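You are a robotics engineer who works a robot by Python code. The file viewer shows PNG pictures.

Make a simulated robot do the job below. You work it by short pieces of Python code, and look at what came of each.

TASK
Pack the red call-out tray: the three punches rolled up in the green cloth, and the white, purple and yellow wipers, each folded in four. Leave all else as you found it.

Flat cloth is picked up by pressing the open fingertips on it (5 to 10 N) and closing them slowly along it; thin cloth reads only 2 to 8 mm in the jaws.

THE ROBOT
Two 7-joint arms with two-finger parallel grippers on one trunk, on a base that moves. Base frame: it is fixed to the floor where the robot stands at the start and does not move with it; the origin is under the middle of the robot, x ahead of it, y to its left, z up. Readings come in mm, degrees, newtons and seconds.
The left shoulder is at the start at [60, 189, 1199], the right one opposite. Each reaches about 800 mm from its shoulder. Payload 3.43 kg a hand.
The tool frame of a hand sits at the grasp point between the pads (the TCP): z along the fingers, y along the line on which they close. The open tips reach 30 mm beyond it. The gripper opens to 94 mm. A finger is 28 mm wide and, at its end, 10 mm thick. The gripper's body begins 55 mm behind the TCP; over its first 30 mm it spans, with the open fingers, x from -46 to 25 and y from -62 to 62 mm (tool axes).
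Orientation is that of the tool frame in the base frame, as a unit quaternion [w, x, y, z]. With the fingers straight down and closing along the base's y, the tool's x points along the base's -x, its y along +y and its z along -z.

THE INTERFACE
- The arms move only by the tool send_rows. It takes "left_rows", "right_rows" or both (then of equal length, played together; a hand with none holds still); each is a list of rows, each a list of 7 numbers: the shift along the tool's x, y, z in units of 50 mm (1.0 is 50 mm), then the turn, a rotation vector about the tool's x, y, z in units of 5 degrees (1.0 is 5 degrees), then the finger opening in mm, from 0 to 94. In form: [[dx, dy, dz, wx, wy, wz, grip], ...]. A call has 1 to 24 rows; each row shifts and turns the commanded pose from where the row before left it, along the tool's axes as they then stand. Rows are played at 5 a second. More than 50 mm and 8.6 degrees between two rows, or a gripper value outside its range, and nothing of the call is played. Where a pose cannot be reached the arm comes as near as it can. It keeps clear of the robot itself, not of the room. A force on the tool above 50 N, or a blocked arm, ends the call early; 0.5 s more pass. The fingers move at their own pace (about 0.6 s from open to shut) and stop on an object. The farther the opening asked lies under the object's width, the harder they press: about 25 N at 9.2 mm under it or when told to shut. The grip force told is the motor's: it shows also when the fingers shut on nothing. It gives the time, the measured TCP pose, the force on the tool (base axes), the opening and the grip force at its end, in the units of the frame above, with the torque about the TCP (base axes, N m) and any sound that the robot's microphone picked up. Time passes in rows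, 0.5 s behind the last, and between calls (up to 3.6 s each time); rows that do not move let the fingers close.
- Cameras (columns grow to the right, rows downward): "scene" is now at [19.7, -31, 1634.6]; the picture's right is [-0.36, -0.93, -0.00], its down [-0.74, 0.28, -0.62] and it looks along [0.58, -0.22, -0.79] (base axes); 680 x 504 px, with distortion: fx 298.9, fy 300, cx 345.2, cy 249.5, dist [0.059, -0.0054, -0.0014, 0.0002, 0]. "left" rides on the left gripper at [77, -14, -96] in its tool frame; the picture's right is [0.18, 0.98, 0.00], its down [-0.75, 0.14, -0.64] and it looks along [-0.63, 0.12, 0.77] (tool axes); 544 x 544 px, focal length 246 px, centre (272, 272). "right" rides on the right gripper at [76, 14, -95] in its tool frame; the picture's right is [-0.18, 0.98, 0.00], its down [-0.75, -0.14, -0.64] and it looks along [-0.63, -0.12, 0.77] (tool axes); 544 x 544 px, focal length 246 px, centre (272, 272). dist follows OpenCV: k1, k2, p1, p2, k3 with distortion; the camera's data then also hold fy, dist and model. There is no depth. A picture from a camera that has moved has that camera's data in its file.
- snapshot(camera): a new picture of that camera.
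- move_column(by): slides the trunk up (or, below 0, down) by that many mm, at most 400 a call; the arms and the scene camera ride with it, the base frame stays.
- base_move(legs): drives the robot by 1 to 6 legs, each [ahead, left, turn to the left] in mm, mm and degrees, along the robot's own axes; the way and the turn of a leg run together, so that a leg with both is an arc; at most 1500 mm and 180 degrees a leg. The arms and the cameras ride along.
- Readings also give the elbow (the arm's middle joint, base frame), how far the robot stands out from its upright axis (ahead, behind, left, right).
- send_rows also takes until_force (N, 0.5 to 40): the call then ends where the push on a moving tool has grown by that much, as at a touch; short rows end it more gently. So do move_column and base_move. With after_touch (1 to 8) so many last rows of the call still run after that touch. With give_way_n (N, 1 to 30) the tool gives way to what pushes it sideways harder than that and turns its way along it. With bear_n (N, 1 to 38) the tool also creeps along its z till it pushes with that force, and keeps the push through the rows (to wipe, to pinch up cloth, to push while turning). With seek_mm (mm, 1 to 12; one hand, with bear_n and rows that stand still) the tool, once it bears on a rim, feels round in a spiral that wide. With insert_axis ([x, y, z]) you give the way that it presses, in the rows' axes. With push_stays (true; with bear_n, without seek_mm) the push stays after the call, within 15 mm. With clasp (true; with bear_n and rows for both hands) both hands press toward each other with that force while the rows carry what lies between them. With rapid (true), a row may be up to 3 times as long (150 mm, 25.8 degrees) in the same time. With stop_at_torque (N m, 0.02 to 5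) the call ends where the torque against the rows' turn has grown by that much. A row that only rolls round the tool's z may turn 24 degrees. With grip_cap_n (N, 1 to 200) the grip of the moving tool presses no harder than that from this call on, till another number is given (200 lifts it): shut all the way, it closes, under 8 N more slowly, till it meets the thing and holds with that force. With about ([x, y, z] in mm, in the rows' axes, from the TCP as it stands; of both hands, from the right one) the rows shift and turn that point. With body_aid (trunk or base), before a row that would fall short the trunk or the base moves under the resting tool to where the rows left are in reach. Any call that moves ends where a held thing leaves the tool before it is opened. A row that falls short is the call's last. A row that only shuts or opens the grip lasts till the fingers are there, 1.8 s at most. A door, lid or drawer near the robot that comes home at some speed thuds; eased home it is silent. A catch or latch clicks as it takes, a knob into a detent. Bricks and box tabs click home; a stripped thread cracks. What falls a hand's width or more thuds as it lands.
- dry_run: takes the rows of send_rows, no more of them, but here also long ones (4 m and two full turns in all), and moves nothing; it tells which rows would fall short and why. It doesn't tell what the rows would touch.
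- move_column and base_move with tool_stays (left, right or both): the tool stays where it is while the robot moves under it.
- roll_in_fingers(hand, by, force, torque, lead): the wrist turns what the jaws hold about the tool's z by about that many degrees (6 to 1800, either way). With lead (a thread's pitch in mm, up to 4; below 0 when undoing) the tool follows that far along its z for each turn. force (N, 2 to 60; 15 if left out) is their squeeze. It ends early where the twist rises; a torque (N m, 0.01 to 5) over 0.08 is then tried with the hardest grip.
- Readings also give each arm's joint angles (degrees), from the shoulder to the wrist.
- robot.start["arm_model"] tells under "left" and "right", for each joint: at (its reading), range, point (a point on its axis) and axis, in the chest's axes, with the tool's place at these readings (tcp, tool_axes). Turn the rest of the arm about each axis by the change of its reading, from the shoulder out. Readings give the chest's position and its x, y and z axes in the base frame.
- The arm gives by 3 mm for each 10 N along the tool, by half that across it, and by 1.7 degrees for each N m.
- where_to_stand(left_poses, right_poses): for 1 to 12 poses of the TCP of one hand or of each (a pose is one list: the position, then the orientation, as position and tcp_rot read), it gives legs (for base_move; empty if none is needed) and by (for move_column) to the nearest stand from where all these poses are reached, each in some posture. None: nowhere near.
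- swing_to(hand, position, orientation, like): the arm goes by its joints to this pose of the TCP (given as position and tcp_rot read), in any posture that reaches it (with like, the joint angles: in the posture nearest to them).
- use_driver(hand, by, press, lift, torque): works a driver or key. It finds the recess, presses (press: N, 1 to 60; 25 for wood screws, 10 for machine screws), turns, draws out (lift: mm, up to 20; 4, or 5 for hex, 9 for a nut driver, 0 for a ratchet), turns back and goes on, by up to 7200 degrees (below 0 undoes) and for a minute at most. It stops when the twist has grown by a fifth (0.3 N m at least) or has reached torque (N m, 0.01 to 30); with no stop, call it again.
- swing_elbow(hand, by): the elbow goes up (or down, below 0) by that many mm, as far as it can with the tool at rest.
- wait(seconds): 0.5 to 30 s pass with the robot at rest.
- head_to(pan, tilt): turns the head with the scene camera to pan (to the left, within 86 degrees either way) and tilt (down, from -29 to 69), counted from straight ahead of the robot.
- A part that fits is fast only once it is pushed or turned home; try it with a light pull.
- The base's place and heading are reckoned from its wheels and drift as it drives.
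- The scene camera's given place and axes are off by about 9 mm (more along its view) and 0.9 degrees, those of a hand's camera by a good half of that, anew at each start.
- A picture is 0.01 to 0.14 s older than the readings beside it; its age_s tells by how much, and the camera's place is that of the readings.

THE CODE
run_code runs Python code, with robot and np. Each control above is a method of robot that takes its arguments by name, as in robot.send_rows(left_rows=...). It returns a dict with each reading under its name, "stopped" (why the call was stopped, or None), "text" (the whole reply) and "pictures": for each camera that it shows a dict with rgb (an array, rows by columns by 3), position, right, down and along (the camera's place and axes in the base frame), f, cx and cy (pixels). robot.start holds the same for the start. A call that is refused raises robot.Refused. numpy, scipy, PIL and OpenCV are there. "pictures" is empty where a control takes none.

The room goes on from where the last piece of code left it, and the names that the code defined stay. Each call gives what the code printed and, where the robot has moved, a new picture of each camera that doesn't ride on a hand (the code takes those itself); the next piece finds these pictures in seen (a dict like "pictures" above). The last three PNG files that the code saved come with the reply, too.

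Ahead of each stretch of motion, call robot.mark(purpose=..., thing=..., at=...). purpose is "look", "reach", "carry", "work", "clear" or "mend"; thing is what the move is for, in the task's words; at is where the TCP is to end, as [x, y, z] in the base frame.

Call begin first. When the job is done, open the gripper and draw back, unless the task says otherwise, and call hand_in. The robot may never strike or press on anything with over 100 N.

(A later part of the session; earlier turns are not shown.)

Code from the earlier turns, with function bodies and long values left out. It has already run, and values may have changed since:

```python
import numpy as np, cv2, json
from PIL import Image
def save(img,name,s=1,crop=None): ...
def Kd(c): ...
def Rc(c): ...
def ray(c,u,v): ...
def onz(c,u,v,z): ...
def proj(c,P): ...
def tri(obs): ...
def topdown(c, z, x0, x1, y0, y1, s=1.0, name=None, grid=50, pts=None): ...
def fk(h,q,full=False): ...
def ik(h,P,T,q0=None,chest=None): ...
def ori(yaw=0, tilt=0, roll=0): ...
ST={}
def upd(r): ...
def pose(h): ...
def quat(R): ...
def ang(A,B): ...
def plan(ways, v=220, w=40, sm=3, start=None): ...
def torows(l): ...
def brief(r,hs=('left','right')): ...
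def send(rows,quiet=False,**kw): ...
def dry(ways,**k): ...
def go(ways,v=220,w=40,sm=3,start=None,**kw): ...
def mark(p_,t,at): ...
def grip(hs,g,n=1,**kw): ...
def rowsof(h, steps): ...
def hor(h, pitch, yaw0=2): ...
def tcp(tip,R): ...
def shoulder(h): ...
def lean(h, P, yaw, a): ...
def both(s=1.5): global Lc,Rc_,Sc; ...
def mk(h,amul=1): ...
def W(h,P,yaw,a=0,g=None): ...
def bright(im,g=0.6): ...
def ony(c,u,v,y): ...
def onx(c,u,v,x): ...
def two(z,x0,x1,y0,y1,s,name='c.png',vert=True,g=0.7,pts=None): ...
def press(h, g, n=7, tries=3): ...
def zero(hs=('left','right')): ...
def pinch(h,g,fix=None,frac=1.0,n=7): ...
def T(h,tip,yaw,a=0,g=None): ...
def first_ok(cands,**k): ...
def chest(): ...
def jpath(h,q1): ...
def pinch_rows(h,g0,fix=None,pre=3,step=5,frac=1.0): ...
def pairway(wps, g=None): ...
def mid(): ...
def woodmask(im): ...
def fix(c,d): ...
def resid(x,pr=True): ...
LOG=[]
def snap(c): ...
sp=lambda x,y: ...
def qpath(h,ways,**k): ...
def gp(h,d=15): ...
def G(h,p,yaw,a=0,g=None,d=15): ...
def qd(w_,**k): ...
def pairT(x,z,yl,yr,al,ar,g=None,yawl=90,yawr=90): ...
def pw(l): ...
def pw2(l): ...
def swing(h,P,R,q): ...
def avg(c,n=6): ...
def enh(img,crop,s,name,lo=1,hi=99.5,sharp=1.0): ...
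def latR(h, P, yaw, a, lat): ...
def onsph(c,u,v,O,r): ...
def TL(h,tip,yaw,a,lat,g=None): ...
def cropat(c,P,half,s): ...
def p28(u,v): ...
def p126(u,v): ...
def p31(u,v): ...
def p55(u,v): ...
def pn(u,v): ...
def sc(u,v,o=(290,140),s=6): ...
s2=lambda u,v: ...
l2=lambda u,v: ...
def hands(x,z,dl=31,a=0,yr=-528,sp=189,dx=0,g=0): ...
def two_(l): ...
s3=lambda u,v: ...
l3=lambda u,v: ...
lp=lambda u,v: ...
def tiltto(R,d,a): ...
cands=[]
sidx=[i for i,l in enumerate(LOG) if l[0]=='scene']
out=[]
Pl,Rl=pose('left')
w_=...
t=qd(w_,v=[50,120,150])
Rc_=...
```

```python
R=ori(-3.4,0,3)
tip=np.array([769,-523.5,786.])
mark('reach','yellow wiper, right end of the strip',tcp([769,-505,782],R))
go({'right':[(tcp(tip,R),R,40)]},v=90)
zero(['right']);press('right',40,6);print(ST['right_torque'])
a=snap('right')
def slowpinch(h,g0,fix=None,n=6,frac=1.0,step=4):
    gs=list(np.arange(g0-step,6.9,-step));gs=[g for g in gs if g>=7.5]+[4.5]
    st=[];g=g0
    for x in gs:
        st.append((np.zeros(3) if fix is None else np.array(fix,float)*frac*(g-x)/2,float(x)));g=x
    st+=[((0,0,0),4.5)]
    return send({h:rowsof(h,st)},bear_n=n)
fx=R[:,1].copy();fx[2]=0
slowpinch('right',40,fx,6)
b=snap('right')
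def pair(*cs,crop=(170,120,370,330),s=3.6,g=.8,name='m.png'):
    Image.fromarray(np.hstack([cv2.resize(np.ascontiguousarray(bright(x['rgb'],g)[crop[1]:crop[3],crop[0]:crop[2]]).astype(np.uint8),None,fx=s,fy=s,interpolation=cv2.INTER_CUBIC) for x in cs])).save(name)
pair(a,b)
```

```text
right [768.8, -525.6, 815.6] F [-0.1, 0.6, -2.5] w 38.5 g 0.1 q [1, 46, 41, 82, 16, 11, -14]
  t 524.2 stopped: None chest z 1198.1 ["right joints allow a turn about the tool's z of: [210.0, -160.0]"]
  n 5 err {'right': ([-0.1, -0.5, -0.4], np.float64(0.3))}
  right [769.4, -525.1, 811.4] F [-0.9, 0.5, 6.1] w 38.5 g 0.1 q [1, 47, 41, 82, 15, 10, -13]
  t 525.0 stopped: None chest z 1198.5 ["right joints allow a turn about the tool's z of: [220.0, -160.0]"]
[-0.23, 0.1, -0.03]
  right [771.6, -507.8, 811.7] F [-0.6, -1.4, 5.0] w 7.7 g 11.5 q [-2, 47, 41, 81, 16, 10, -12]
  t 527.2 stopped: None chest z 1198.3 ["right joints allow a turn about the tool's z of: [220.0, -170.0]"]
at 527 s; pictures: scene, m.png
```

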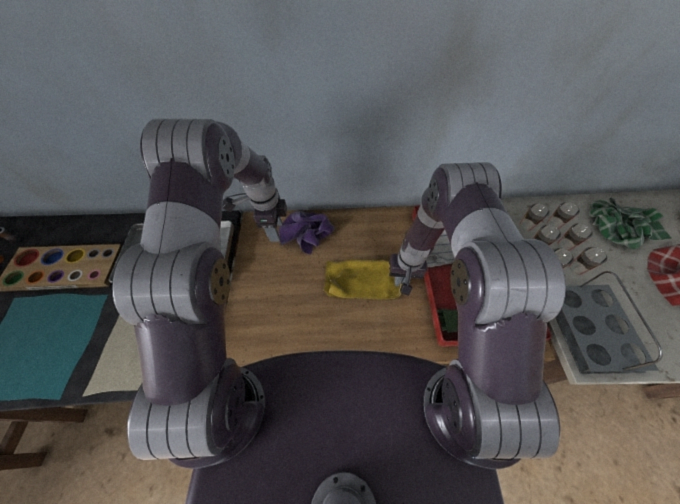

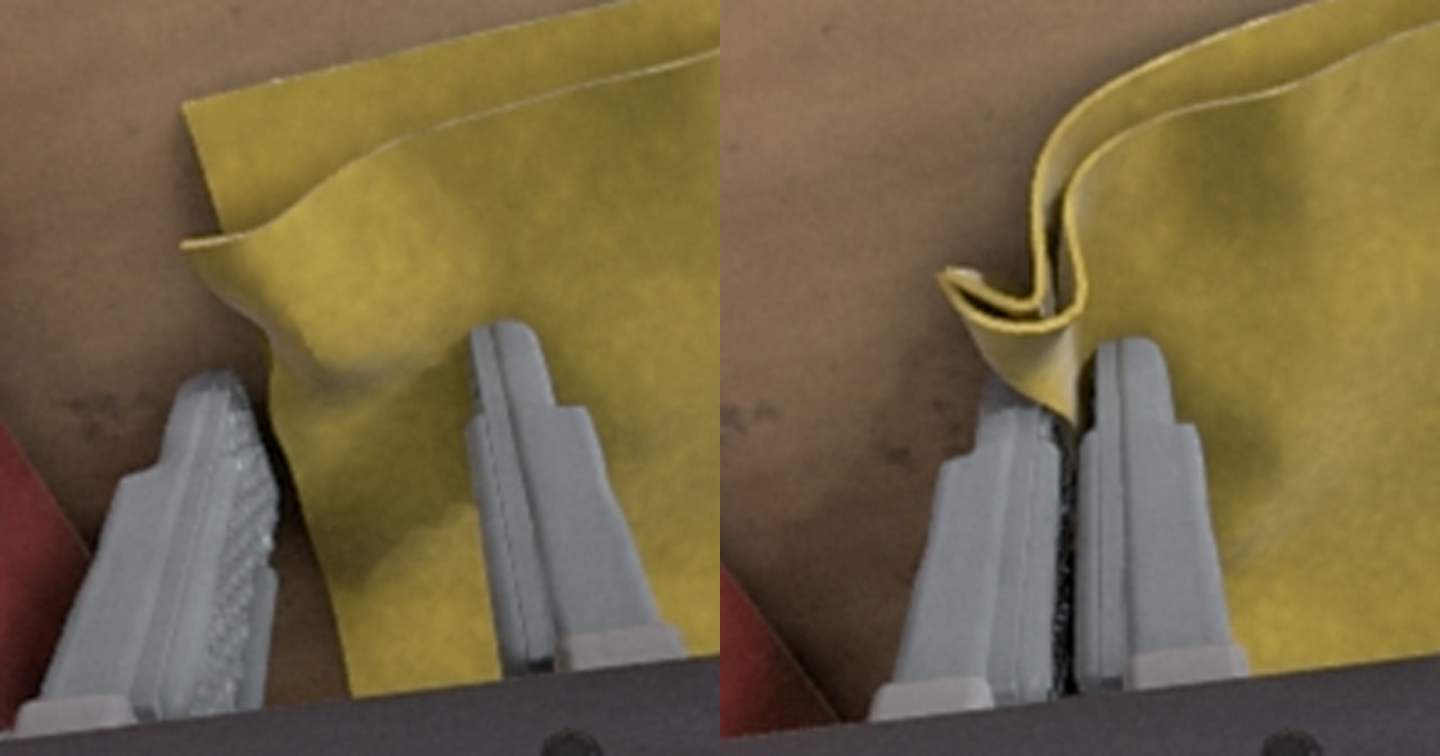

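```python
for n,uv in dict(flap1=(228,255),flap2=(0,350),flap3=(110,300),white=(235,628),white2=(380,577)).items():
    print(n,onz(Rc_,uv[0]/2,uv[1]/2,785).round())
print('rim',[onz(Rc_,u/2,v/2,821).round().tolist() for u,v in [(100,20),(250,260),(390,510)]])
i=[k for k in sidx if k<=257][-1]
S0=LOG[i][1]
cand=[k for k,l in enumerate(LOG) if l[0]=='right']
out=[]
topdown(dict(Rc_,rgb=bright(Rc_['rgb'],.7)),784,600,900,-950,-540,2.4,'a.png',grid=50)
topdown(dict(LOG[261][1],rgb=bright(LOG[261][1]['rgb'],.7)),784,600,1050,-950,-540,2,'b.png',grid=50)
sc_=[LOG[k][1] for k in sidx]
ims=[cv2.resize(np.ascontiguousarray(LOG[k][1]['rgb'][180:400,400:680]),None,fx=2.5,fy=2.5,interpolation=cv2.INTER_CUBIC) for k in (sidx[0],sidx[len(sidx)//2],sidx[-20],sidx[-1])]
Image.fromarray(np.vstack([np.hstack(ims[:2]),np.hstack(ims[2:])]).astype(np.uint8)).save('m.png')
```

```text
flap1 [ 688. -612.  785.]
flap2 [ 692. -710.  785.]
flap3 [ 689. -659.  785.]
white [ 839. -721.  785.]
white2 [ 825. -628.  785.]
rim [[646.0, -590.0, 821.0], [691.0, -587.0, 821.0], [771.0, -586.0, 821.0]]
at 527 s; pictures: a.png, b.png, m.png
```

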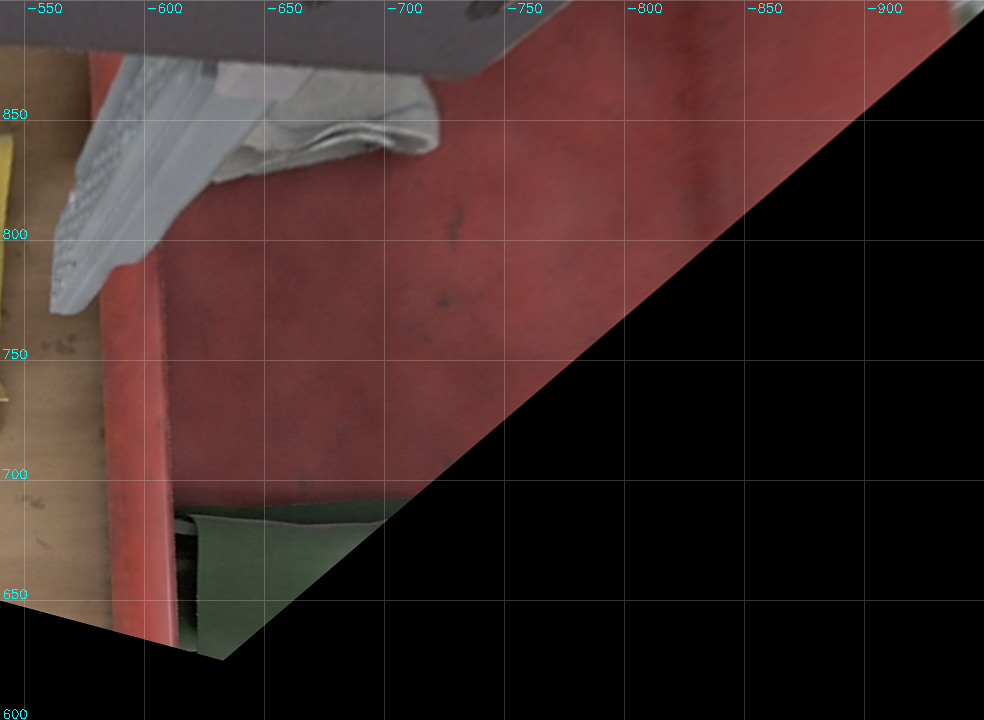

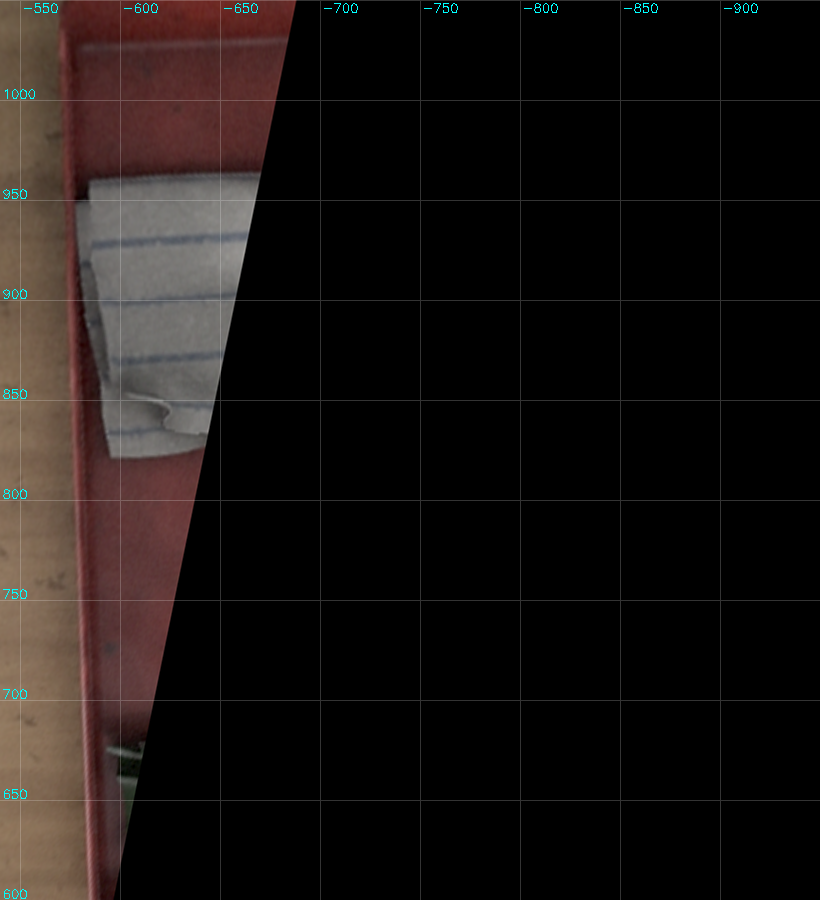

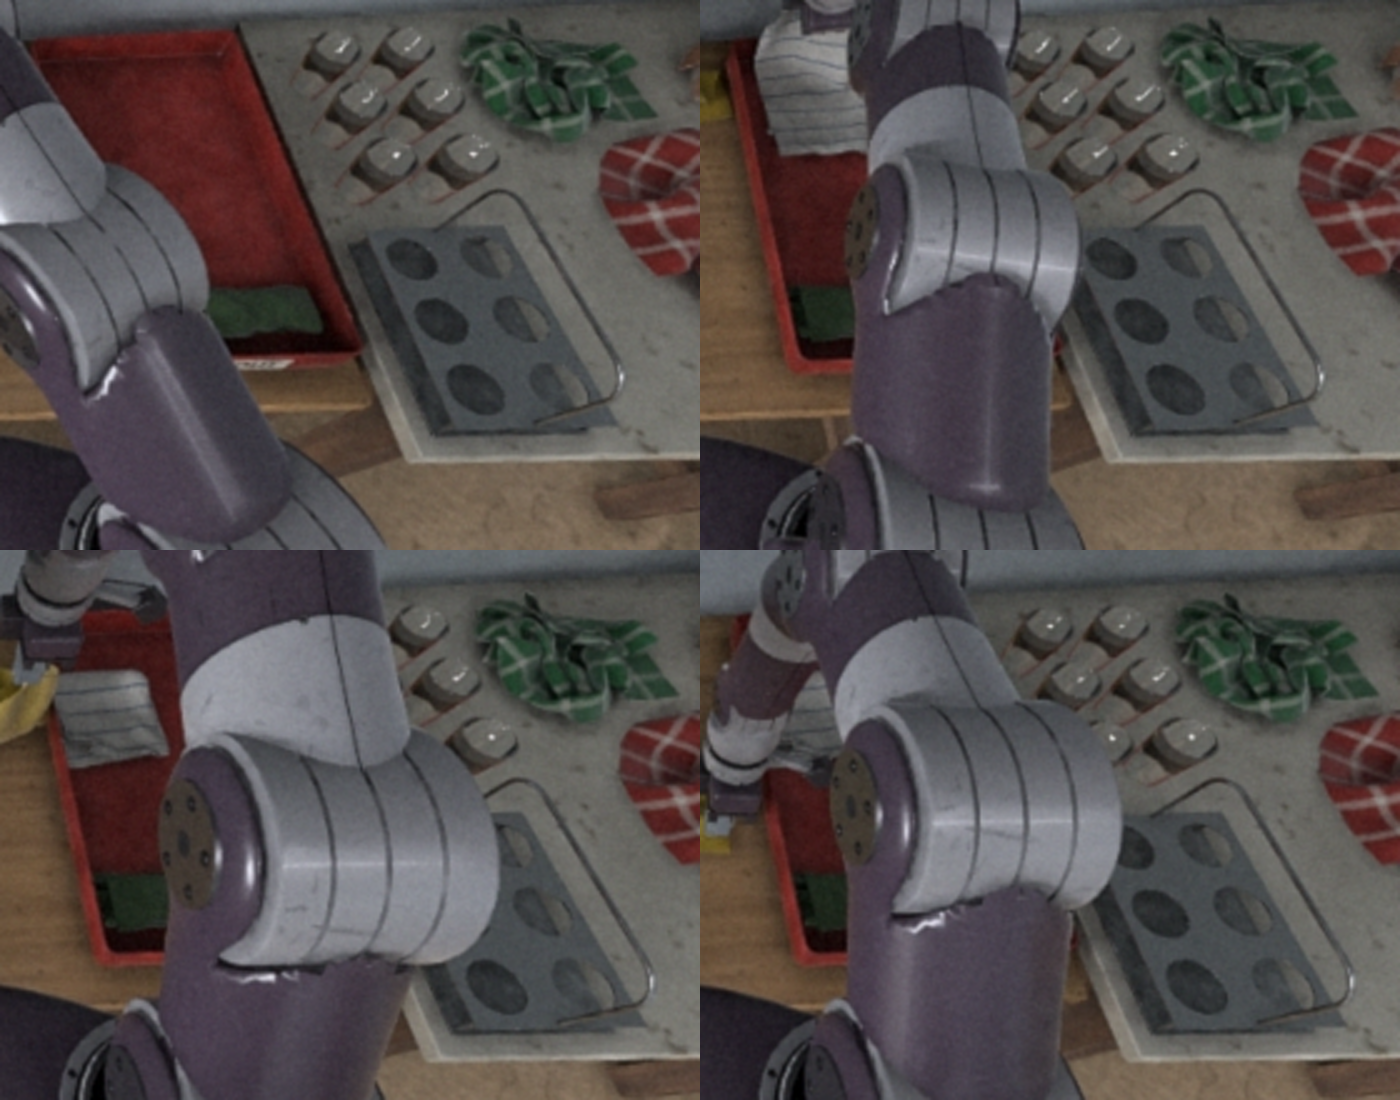

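```python
grip('right',0,2)
w_={'right':[T('right',(769,-511,835),-3,-2,0),T('right',(756,-575,915),0,-2,0),T('right',(750,-690,945),2,0,0),T('right',(750,-850,922),2,0,0)]}
t=qd(w_,v=[90,140,150,130]);print(t)
if 'short' not in t:
    mark('carry','yellow wiper',w_['right'][-1][0])
    go(w_,v=[90,140,150,130])
    Rc_=avg('right',3);Sc=snap('scene')
    topdown(dict(Rc_,rgb=bright(Rc_['rgb'],.7)),785,620,900,-900,-560,3.2,'c.png',grid=50,pts=[pose('right')[0]])
    save(bright(Rc_['rgb'],.8),'r.png',2)
    enh(Sc['rgb'],(400,200,600,370),5,'s.png')
```

```text
right [771.5, -507.7, 811.7] F [-0.5, -1.3, 4.9] w 7.7 g 11.9 q [-2, 47, 41, 81, 16, 10, -12]
  t 532.8 stopped: None chest z 1198.3 ["right joints allow a turn about the tool's z of: [220.0, -170.0]"]
every row is in reach
  right [748.6, -850.7, 947.8] F [-0.6, 0.6, -2.0] w 3.1 g 24.9 q [43, 45, 22, 74, 0, 39, -46]
  t 537.2 stopped: None chest z 1198.1 ["right joints allow a turn about the tool's z of: [210.0, -120.0]"]
  n 19 err {'right': ([-1.4, -0.7, -4.2], np.float64(0.2))}
at 537 s; pictures: scene, c.png, r.png, s.png
```

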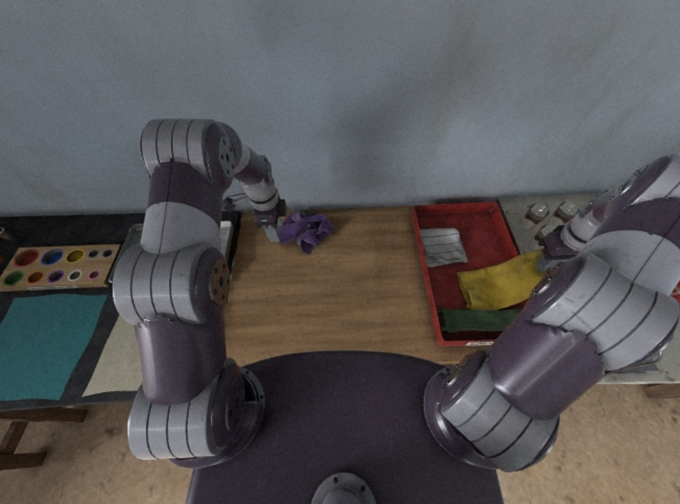

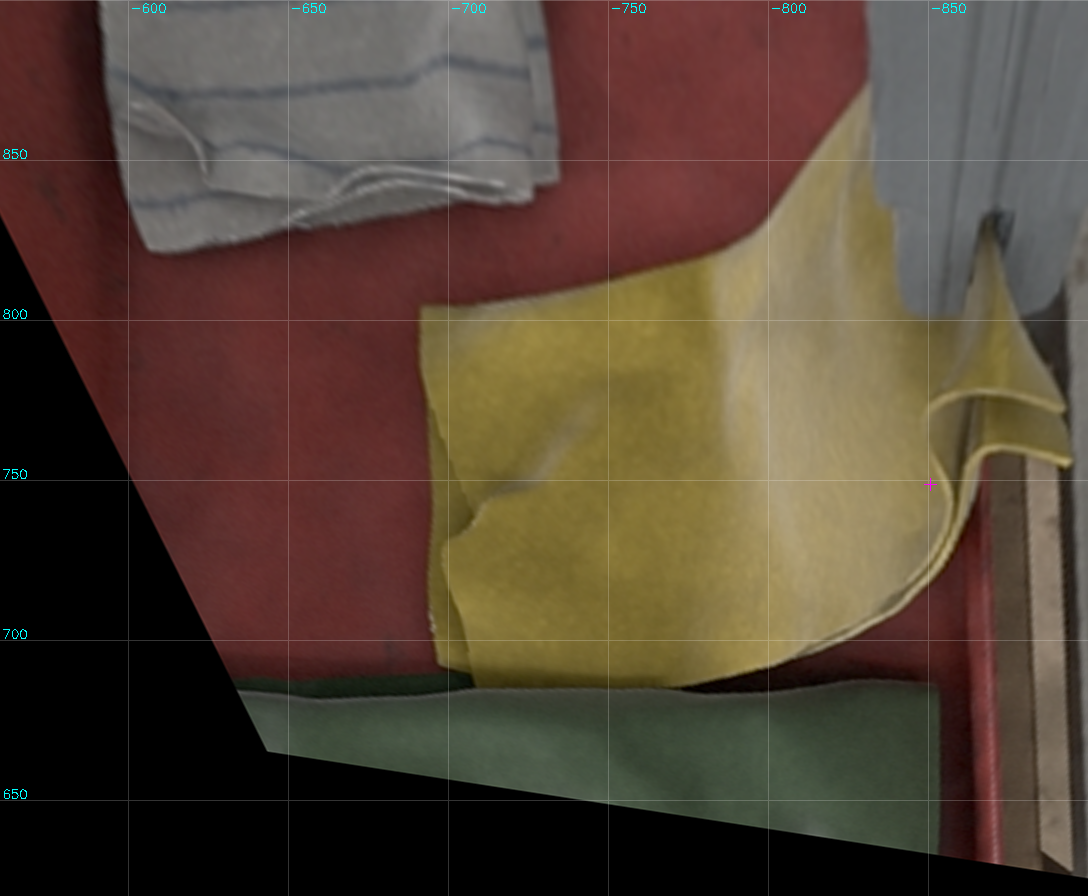

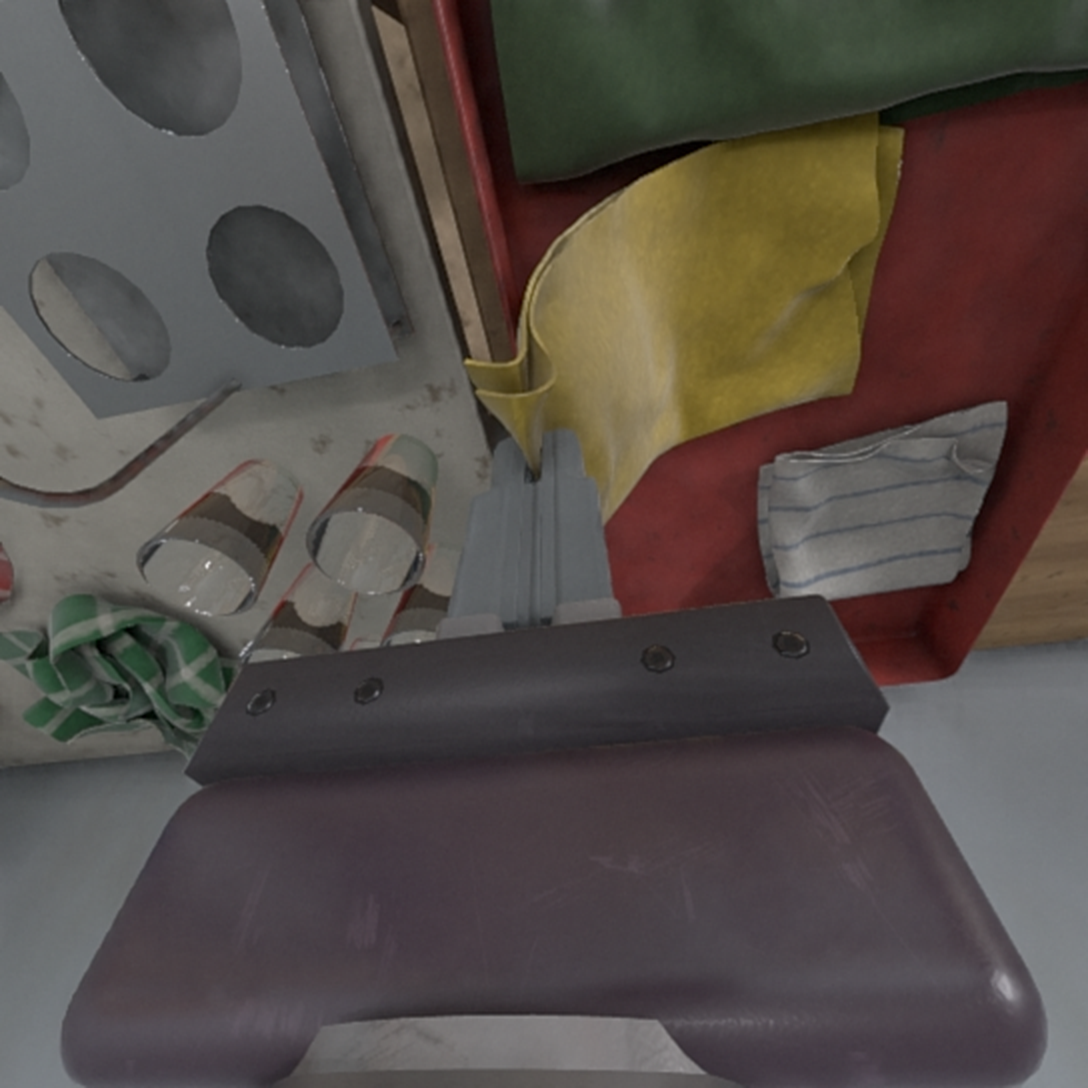

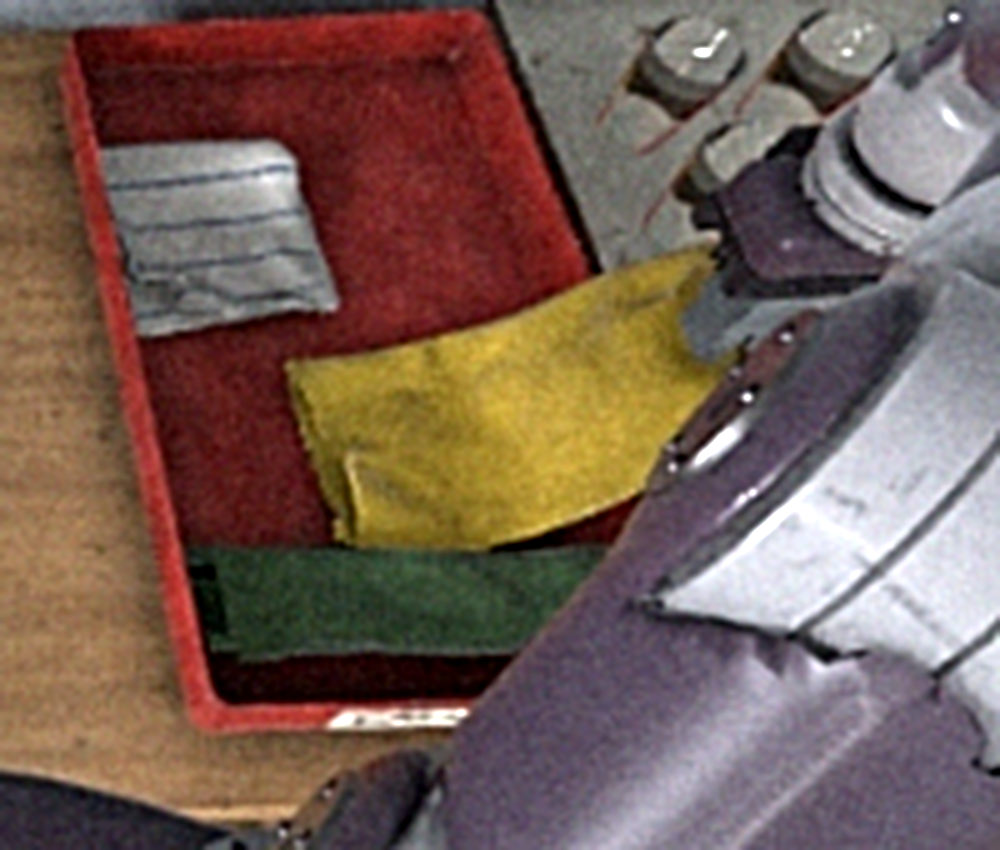

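```python
w_={'right':[T('right',(755,-876,898),4,0,0)]}
t=qd(w_,v=70);print(t)
if 'short' not in t:
    mark('work','yellow wiper, second fold',tcp([750,-745,800],ori(4)))
    go(w_,v=70)
    Rc_=avg('right',3);Sc=snap('scene')
    topdown(dict(Rc_,rgb=bright(Rc_['rgb'],.7)),785,620,900,-920,-580,3.2,'c.png',grid=50,pts=[pose('right')[0]])
    save(bright(Rc_['rgb'],.8),'r.png',2)
    enh(Sc['rgb'],(400,200,600,370),5,'s.png')
```

```text
every row is in reach
  right [754.7, -875.8, 928.1] F [-0.6, 0.5, -2.1] w 3.1 g 25.8 q [45, 51, 20, 68, 1, 41, -50]
  t 538.7 stopped: None chest z 1198.2 ["right joints allow a turn about the tool's z of: [220.0, -120.0]"]
  n 5 err {'right': ([-0.3, 0.2, 0.1], np.float64(0.4))}
at 539 s; pictures: scene, c.png, r.png, s.png
```

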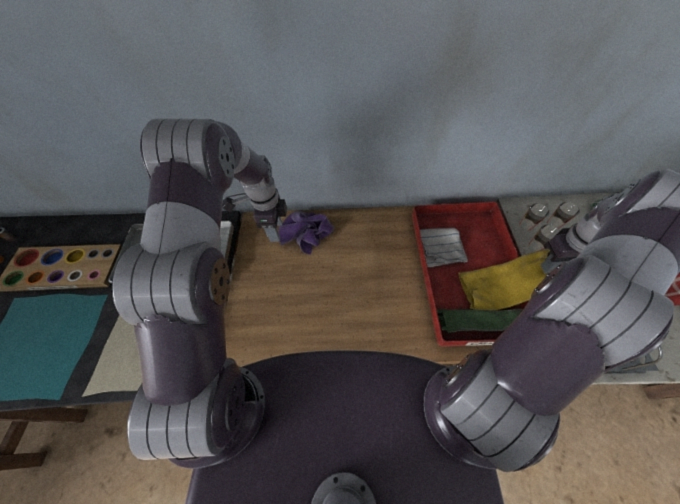

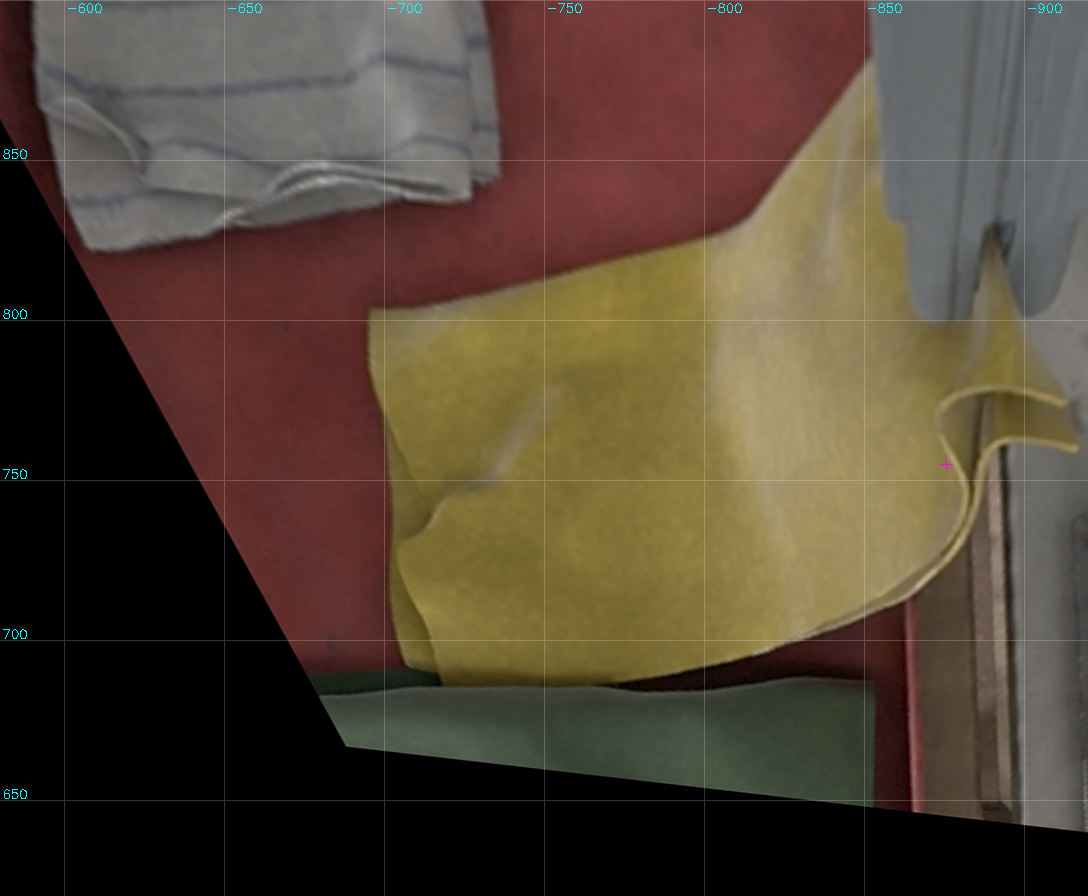

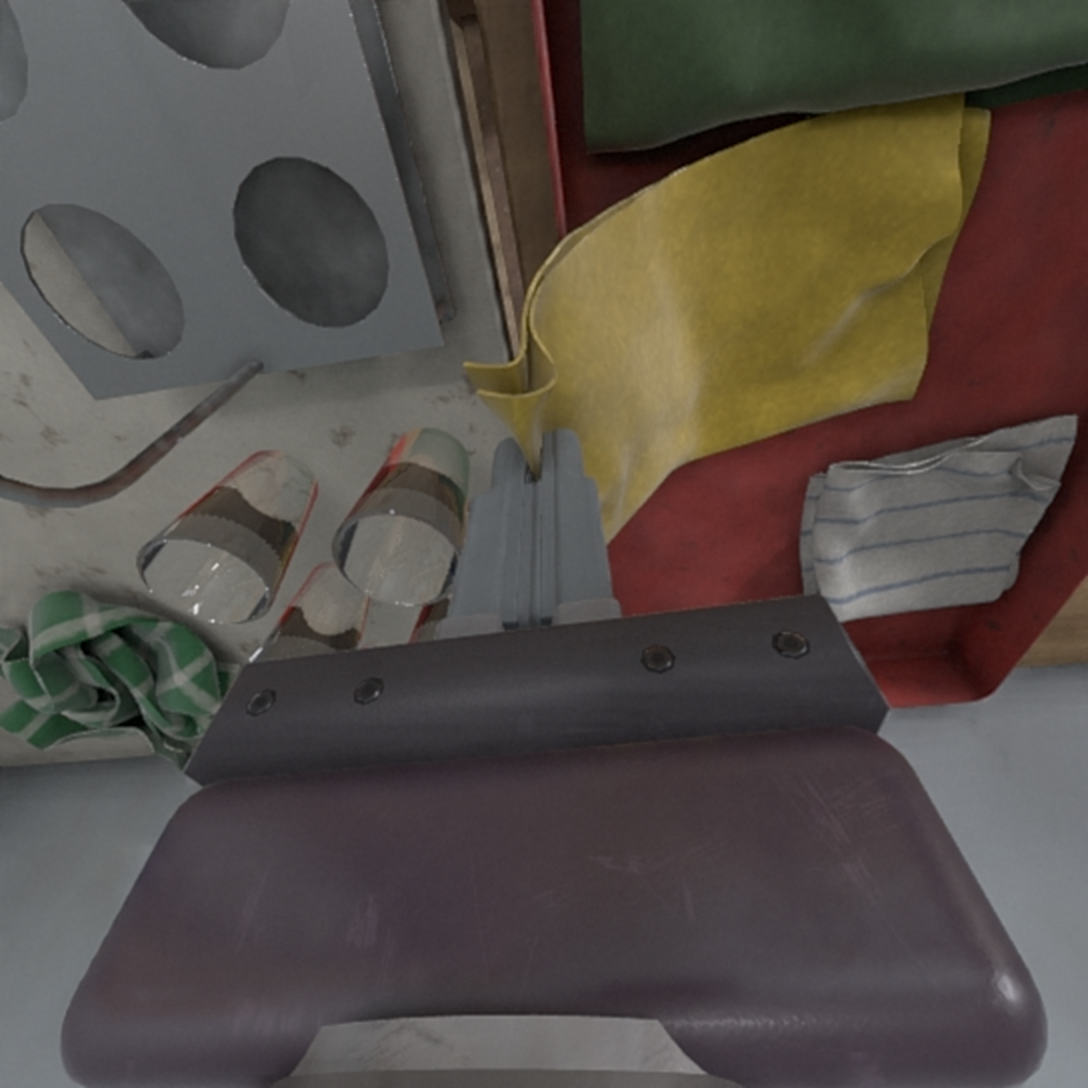

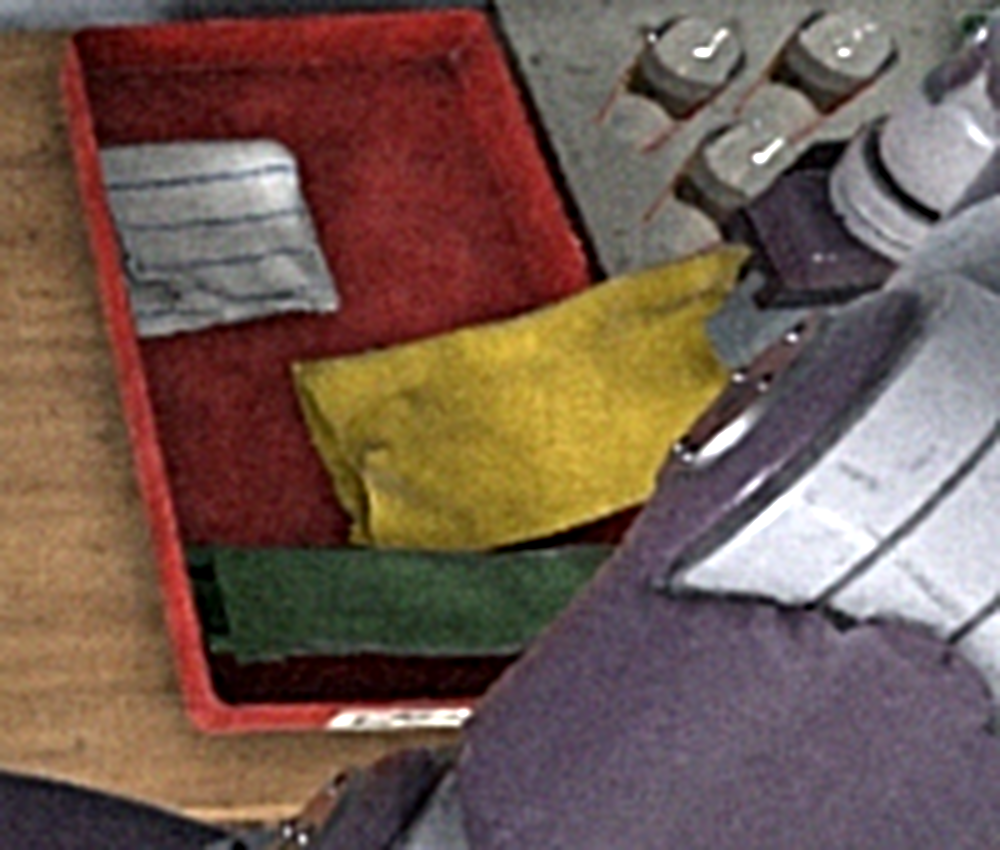

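```python
def TO(tip,R,g=None): return (tcp(tip,R),R,g)
w_={'right':[TO((750,-830,886),ori(5,0,-3),0),TO((744,-785,862),ori(6,0,-8),0),TO((739,-756,829),ori(6.5,-2,-12),0),TO((736,-745,806),ori(6.5,-3,-14),0)]}
t=qd(w_,v=90);print(t)
if 'short' not in t:
    go(w_,v=90)
    Rc_=avg('right',3);Sc=snap('scene')
    topdown(dict(Rc_,rgb=bright(Rc_['rgb'],.7)),790,640,860,-880,-640,4.2,'c.png',grid=25,pts=[gp('right',30)])
    save(bright(Rc_['rgb'],.8),'r.png',2)
    enh(Sc['rgb'],(400,200,600,370),5,'s.png')
```

```text
every row is in reach
  right [736.3, -738.0, 834.6] F [0.5, 0.8, -1.1] w 3.1 g 25.4 q [25, 38, 54, 70, -49, 18, 14]
  t 541.7 stopped: None chest z 1198.2 ["right joints allow a turn about the tool's z of: [180.0, -220.0]"]
  n 12 err {'right': ([-0.4, -0.4, -0.5], np.float64(0.4))}
at 542 s; pictures: scene, c.png, r.png, s.png
```

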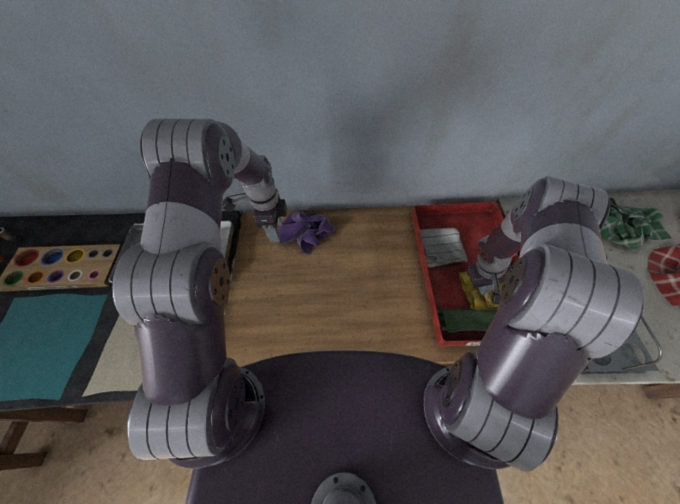

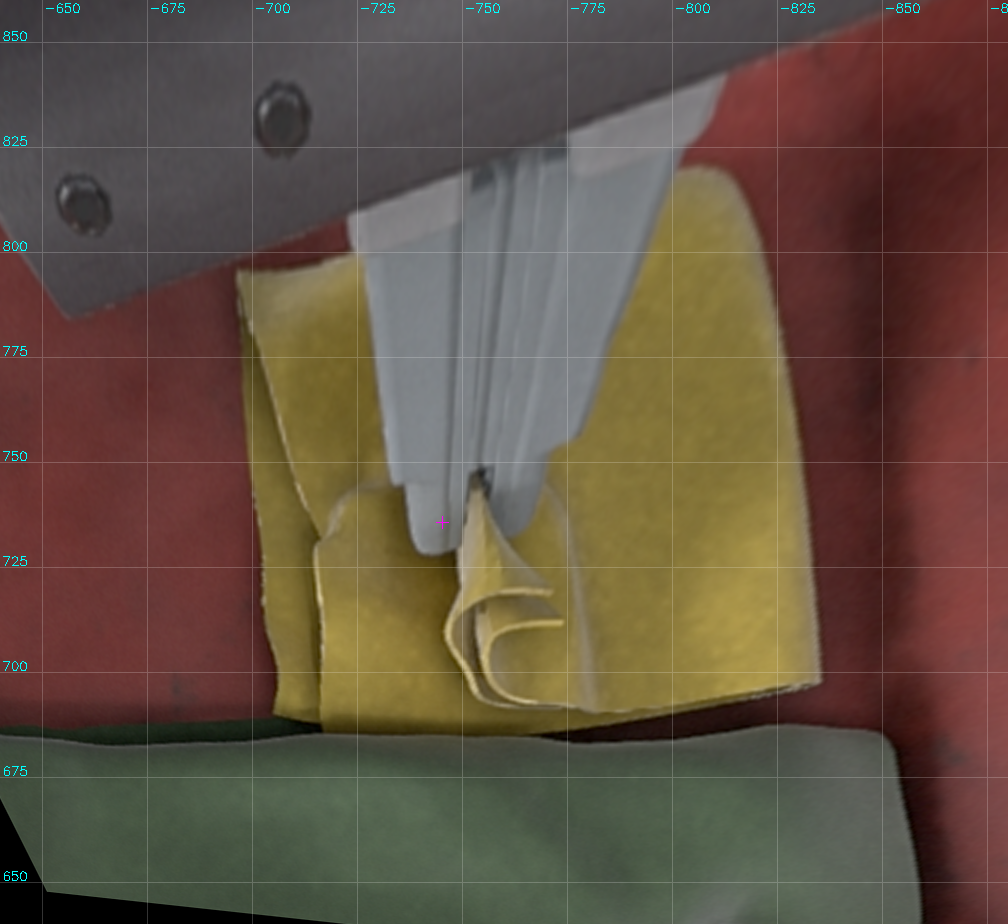

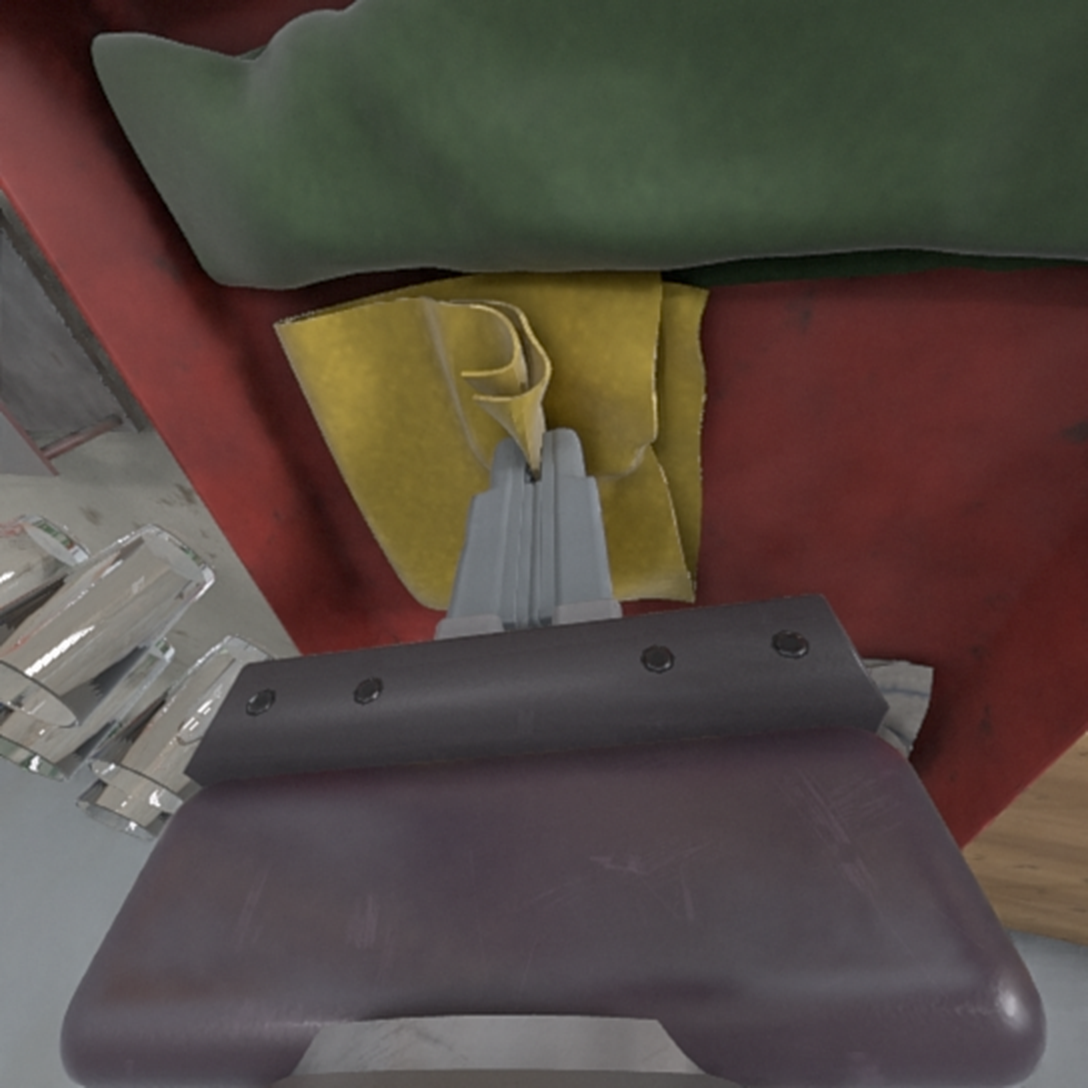

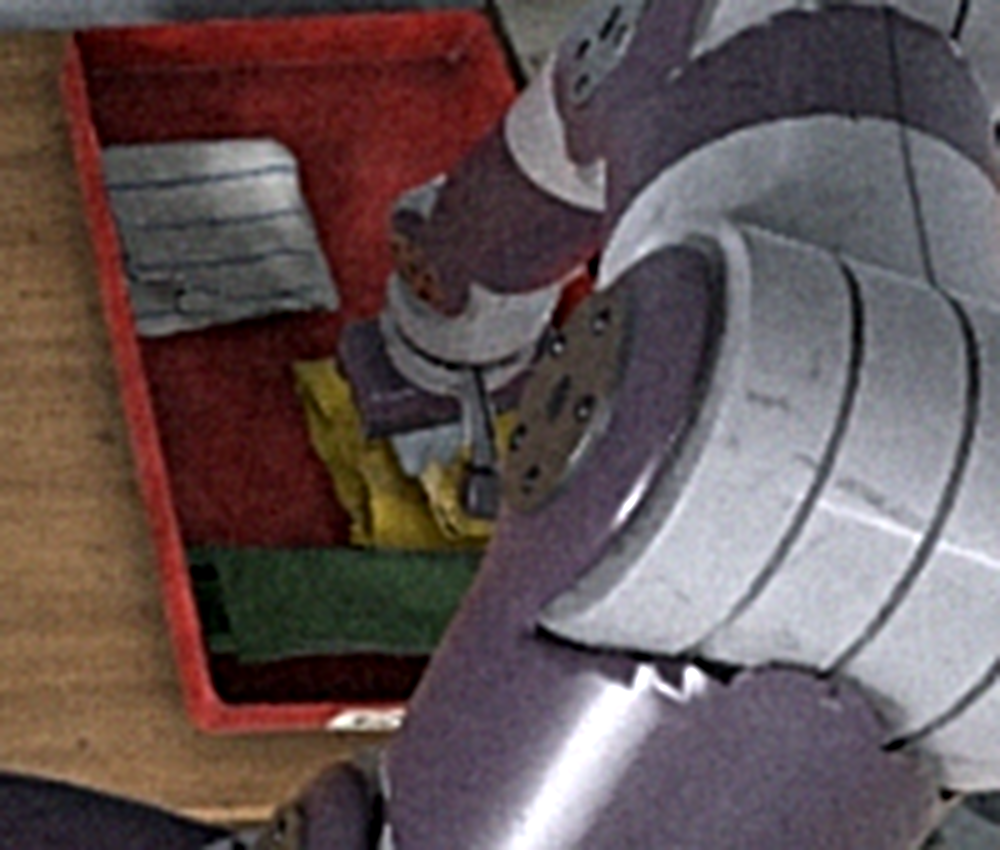

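```python
R=pose('right')[1]
w_={'right':[TO((733,-722,808),R,48),TO((730,-700,812),R,50),TO((735,-680,850),ori(6.5,-2,-8),50)]}
t=qd(w_,v=[60,60,100]);print(t)
if 'short' not in t:
    mark('clear','yellow wiper',w_['right'][-1][0])
    go(w_,v=[60,60,100])
    Rc_=avg('right',3);Sc=snap('scene')
    topdown(dict(Rc_,rgb=bright(Rc_['rgb'],.7)),790,640,900,-880,-570,3.6,'c.png',grid=25,pts=[gp('right',30)])
    save(bright(Rc_['rgb'],.8),'r.png',2)
    enh(Sc['rgb'],(400,200,600,370),5,'s.png')
```

```text
every row is in reach
  right [736.5, -675.3, 879.9] F [-0.1, 0.5, -1.6] w 49.1 g 0.1 q [19, 31, 47, 87, -32, 16, 5]
  t 543.8 stopped: None chest z 1198.0 ["right joints allow a turn about the tool's z of: [180.0, -200.0]"]
  n 8 err {'right': ([0.9, 0.4, 0.2], np.float64(0.3))}
at 544 s; pictures: scene, c.png, r.png, s.png
```

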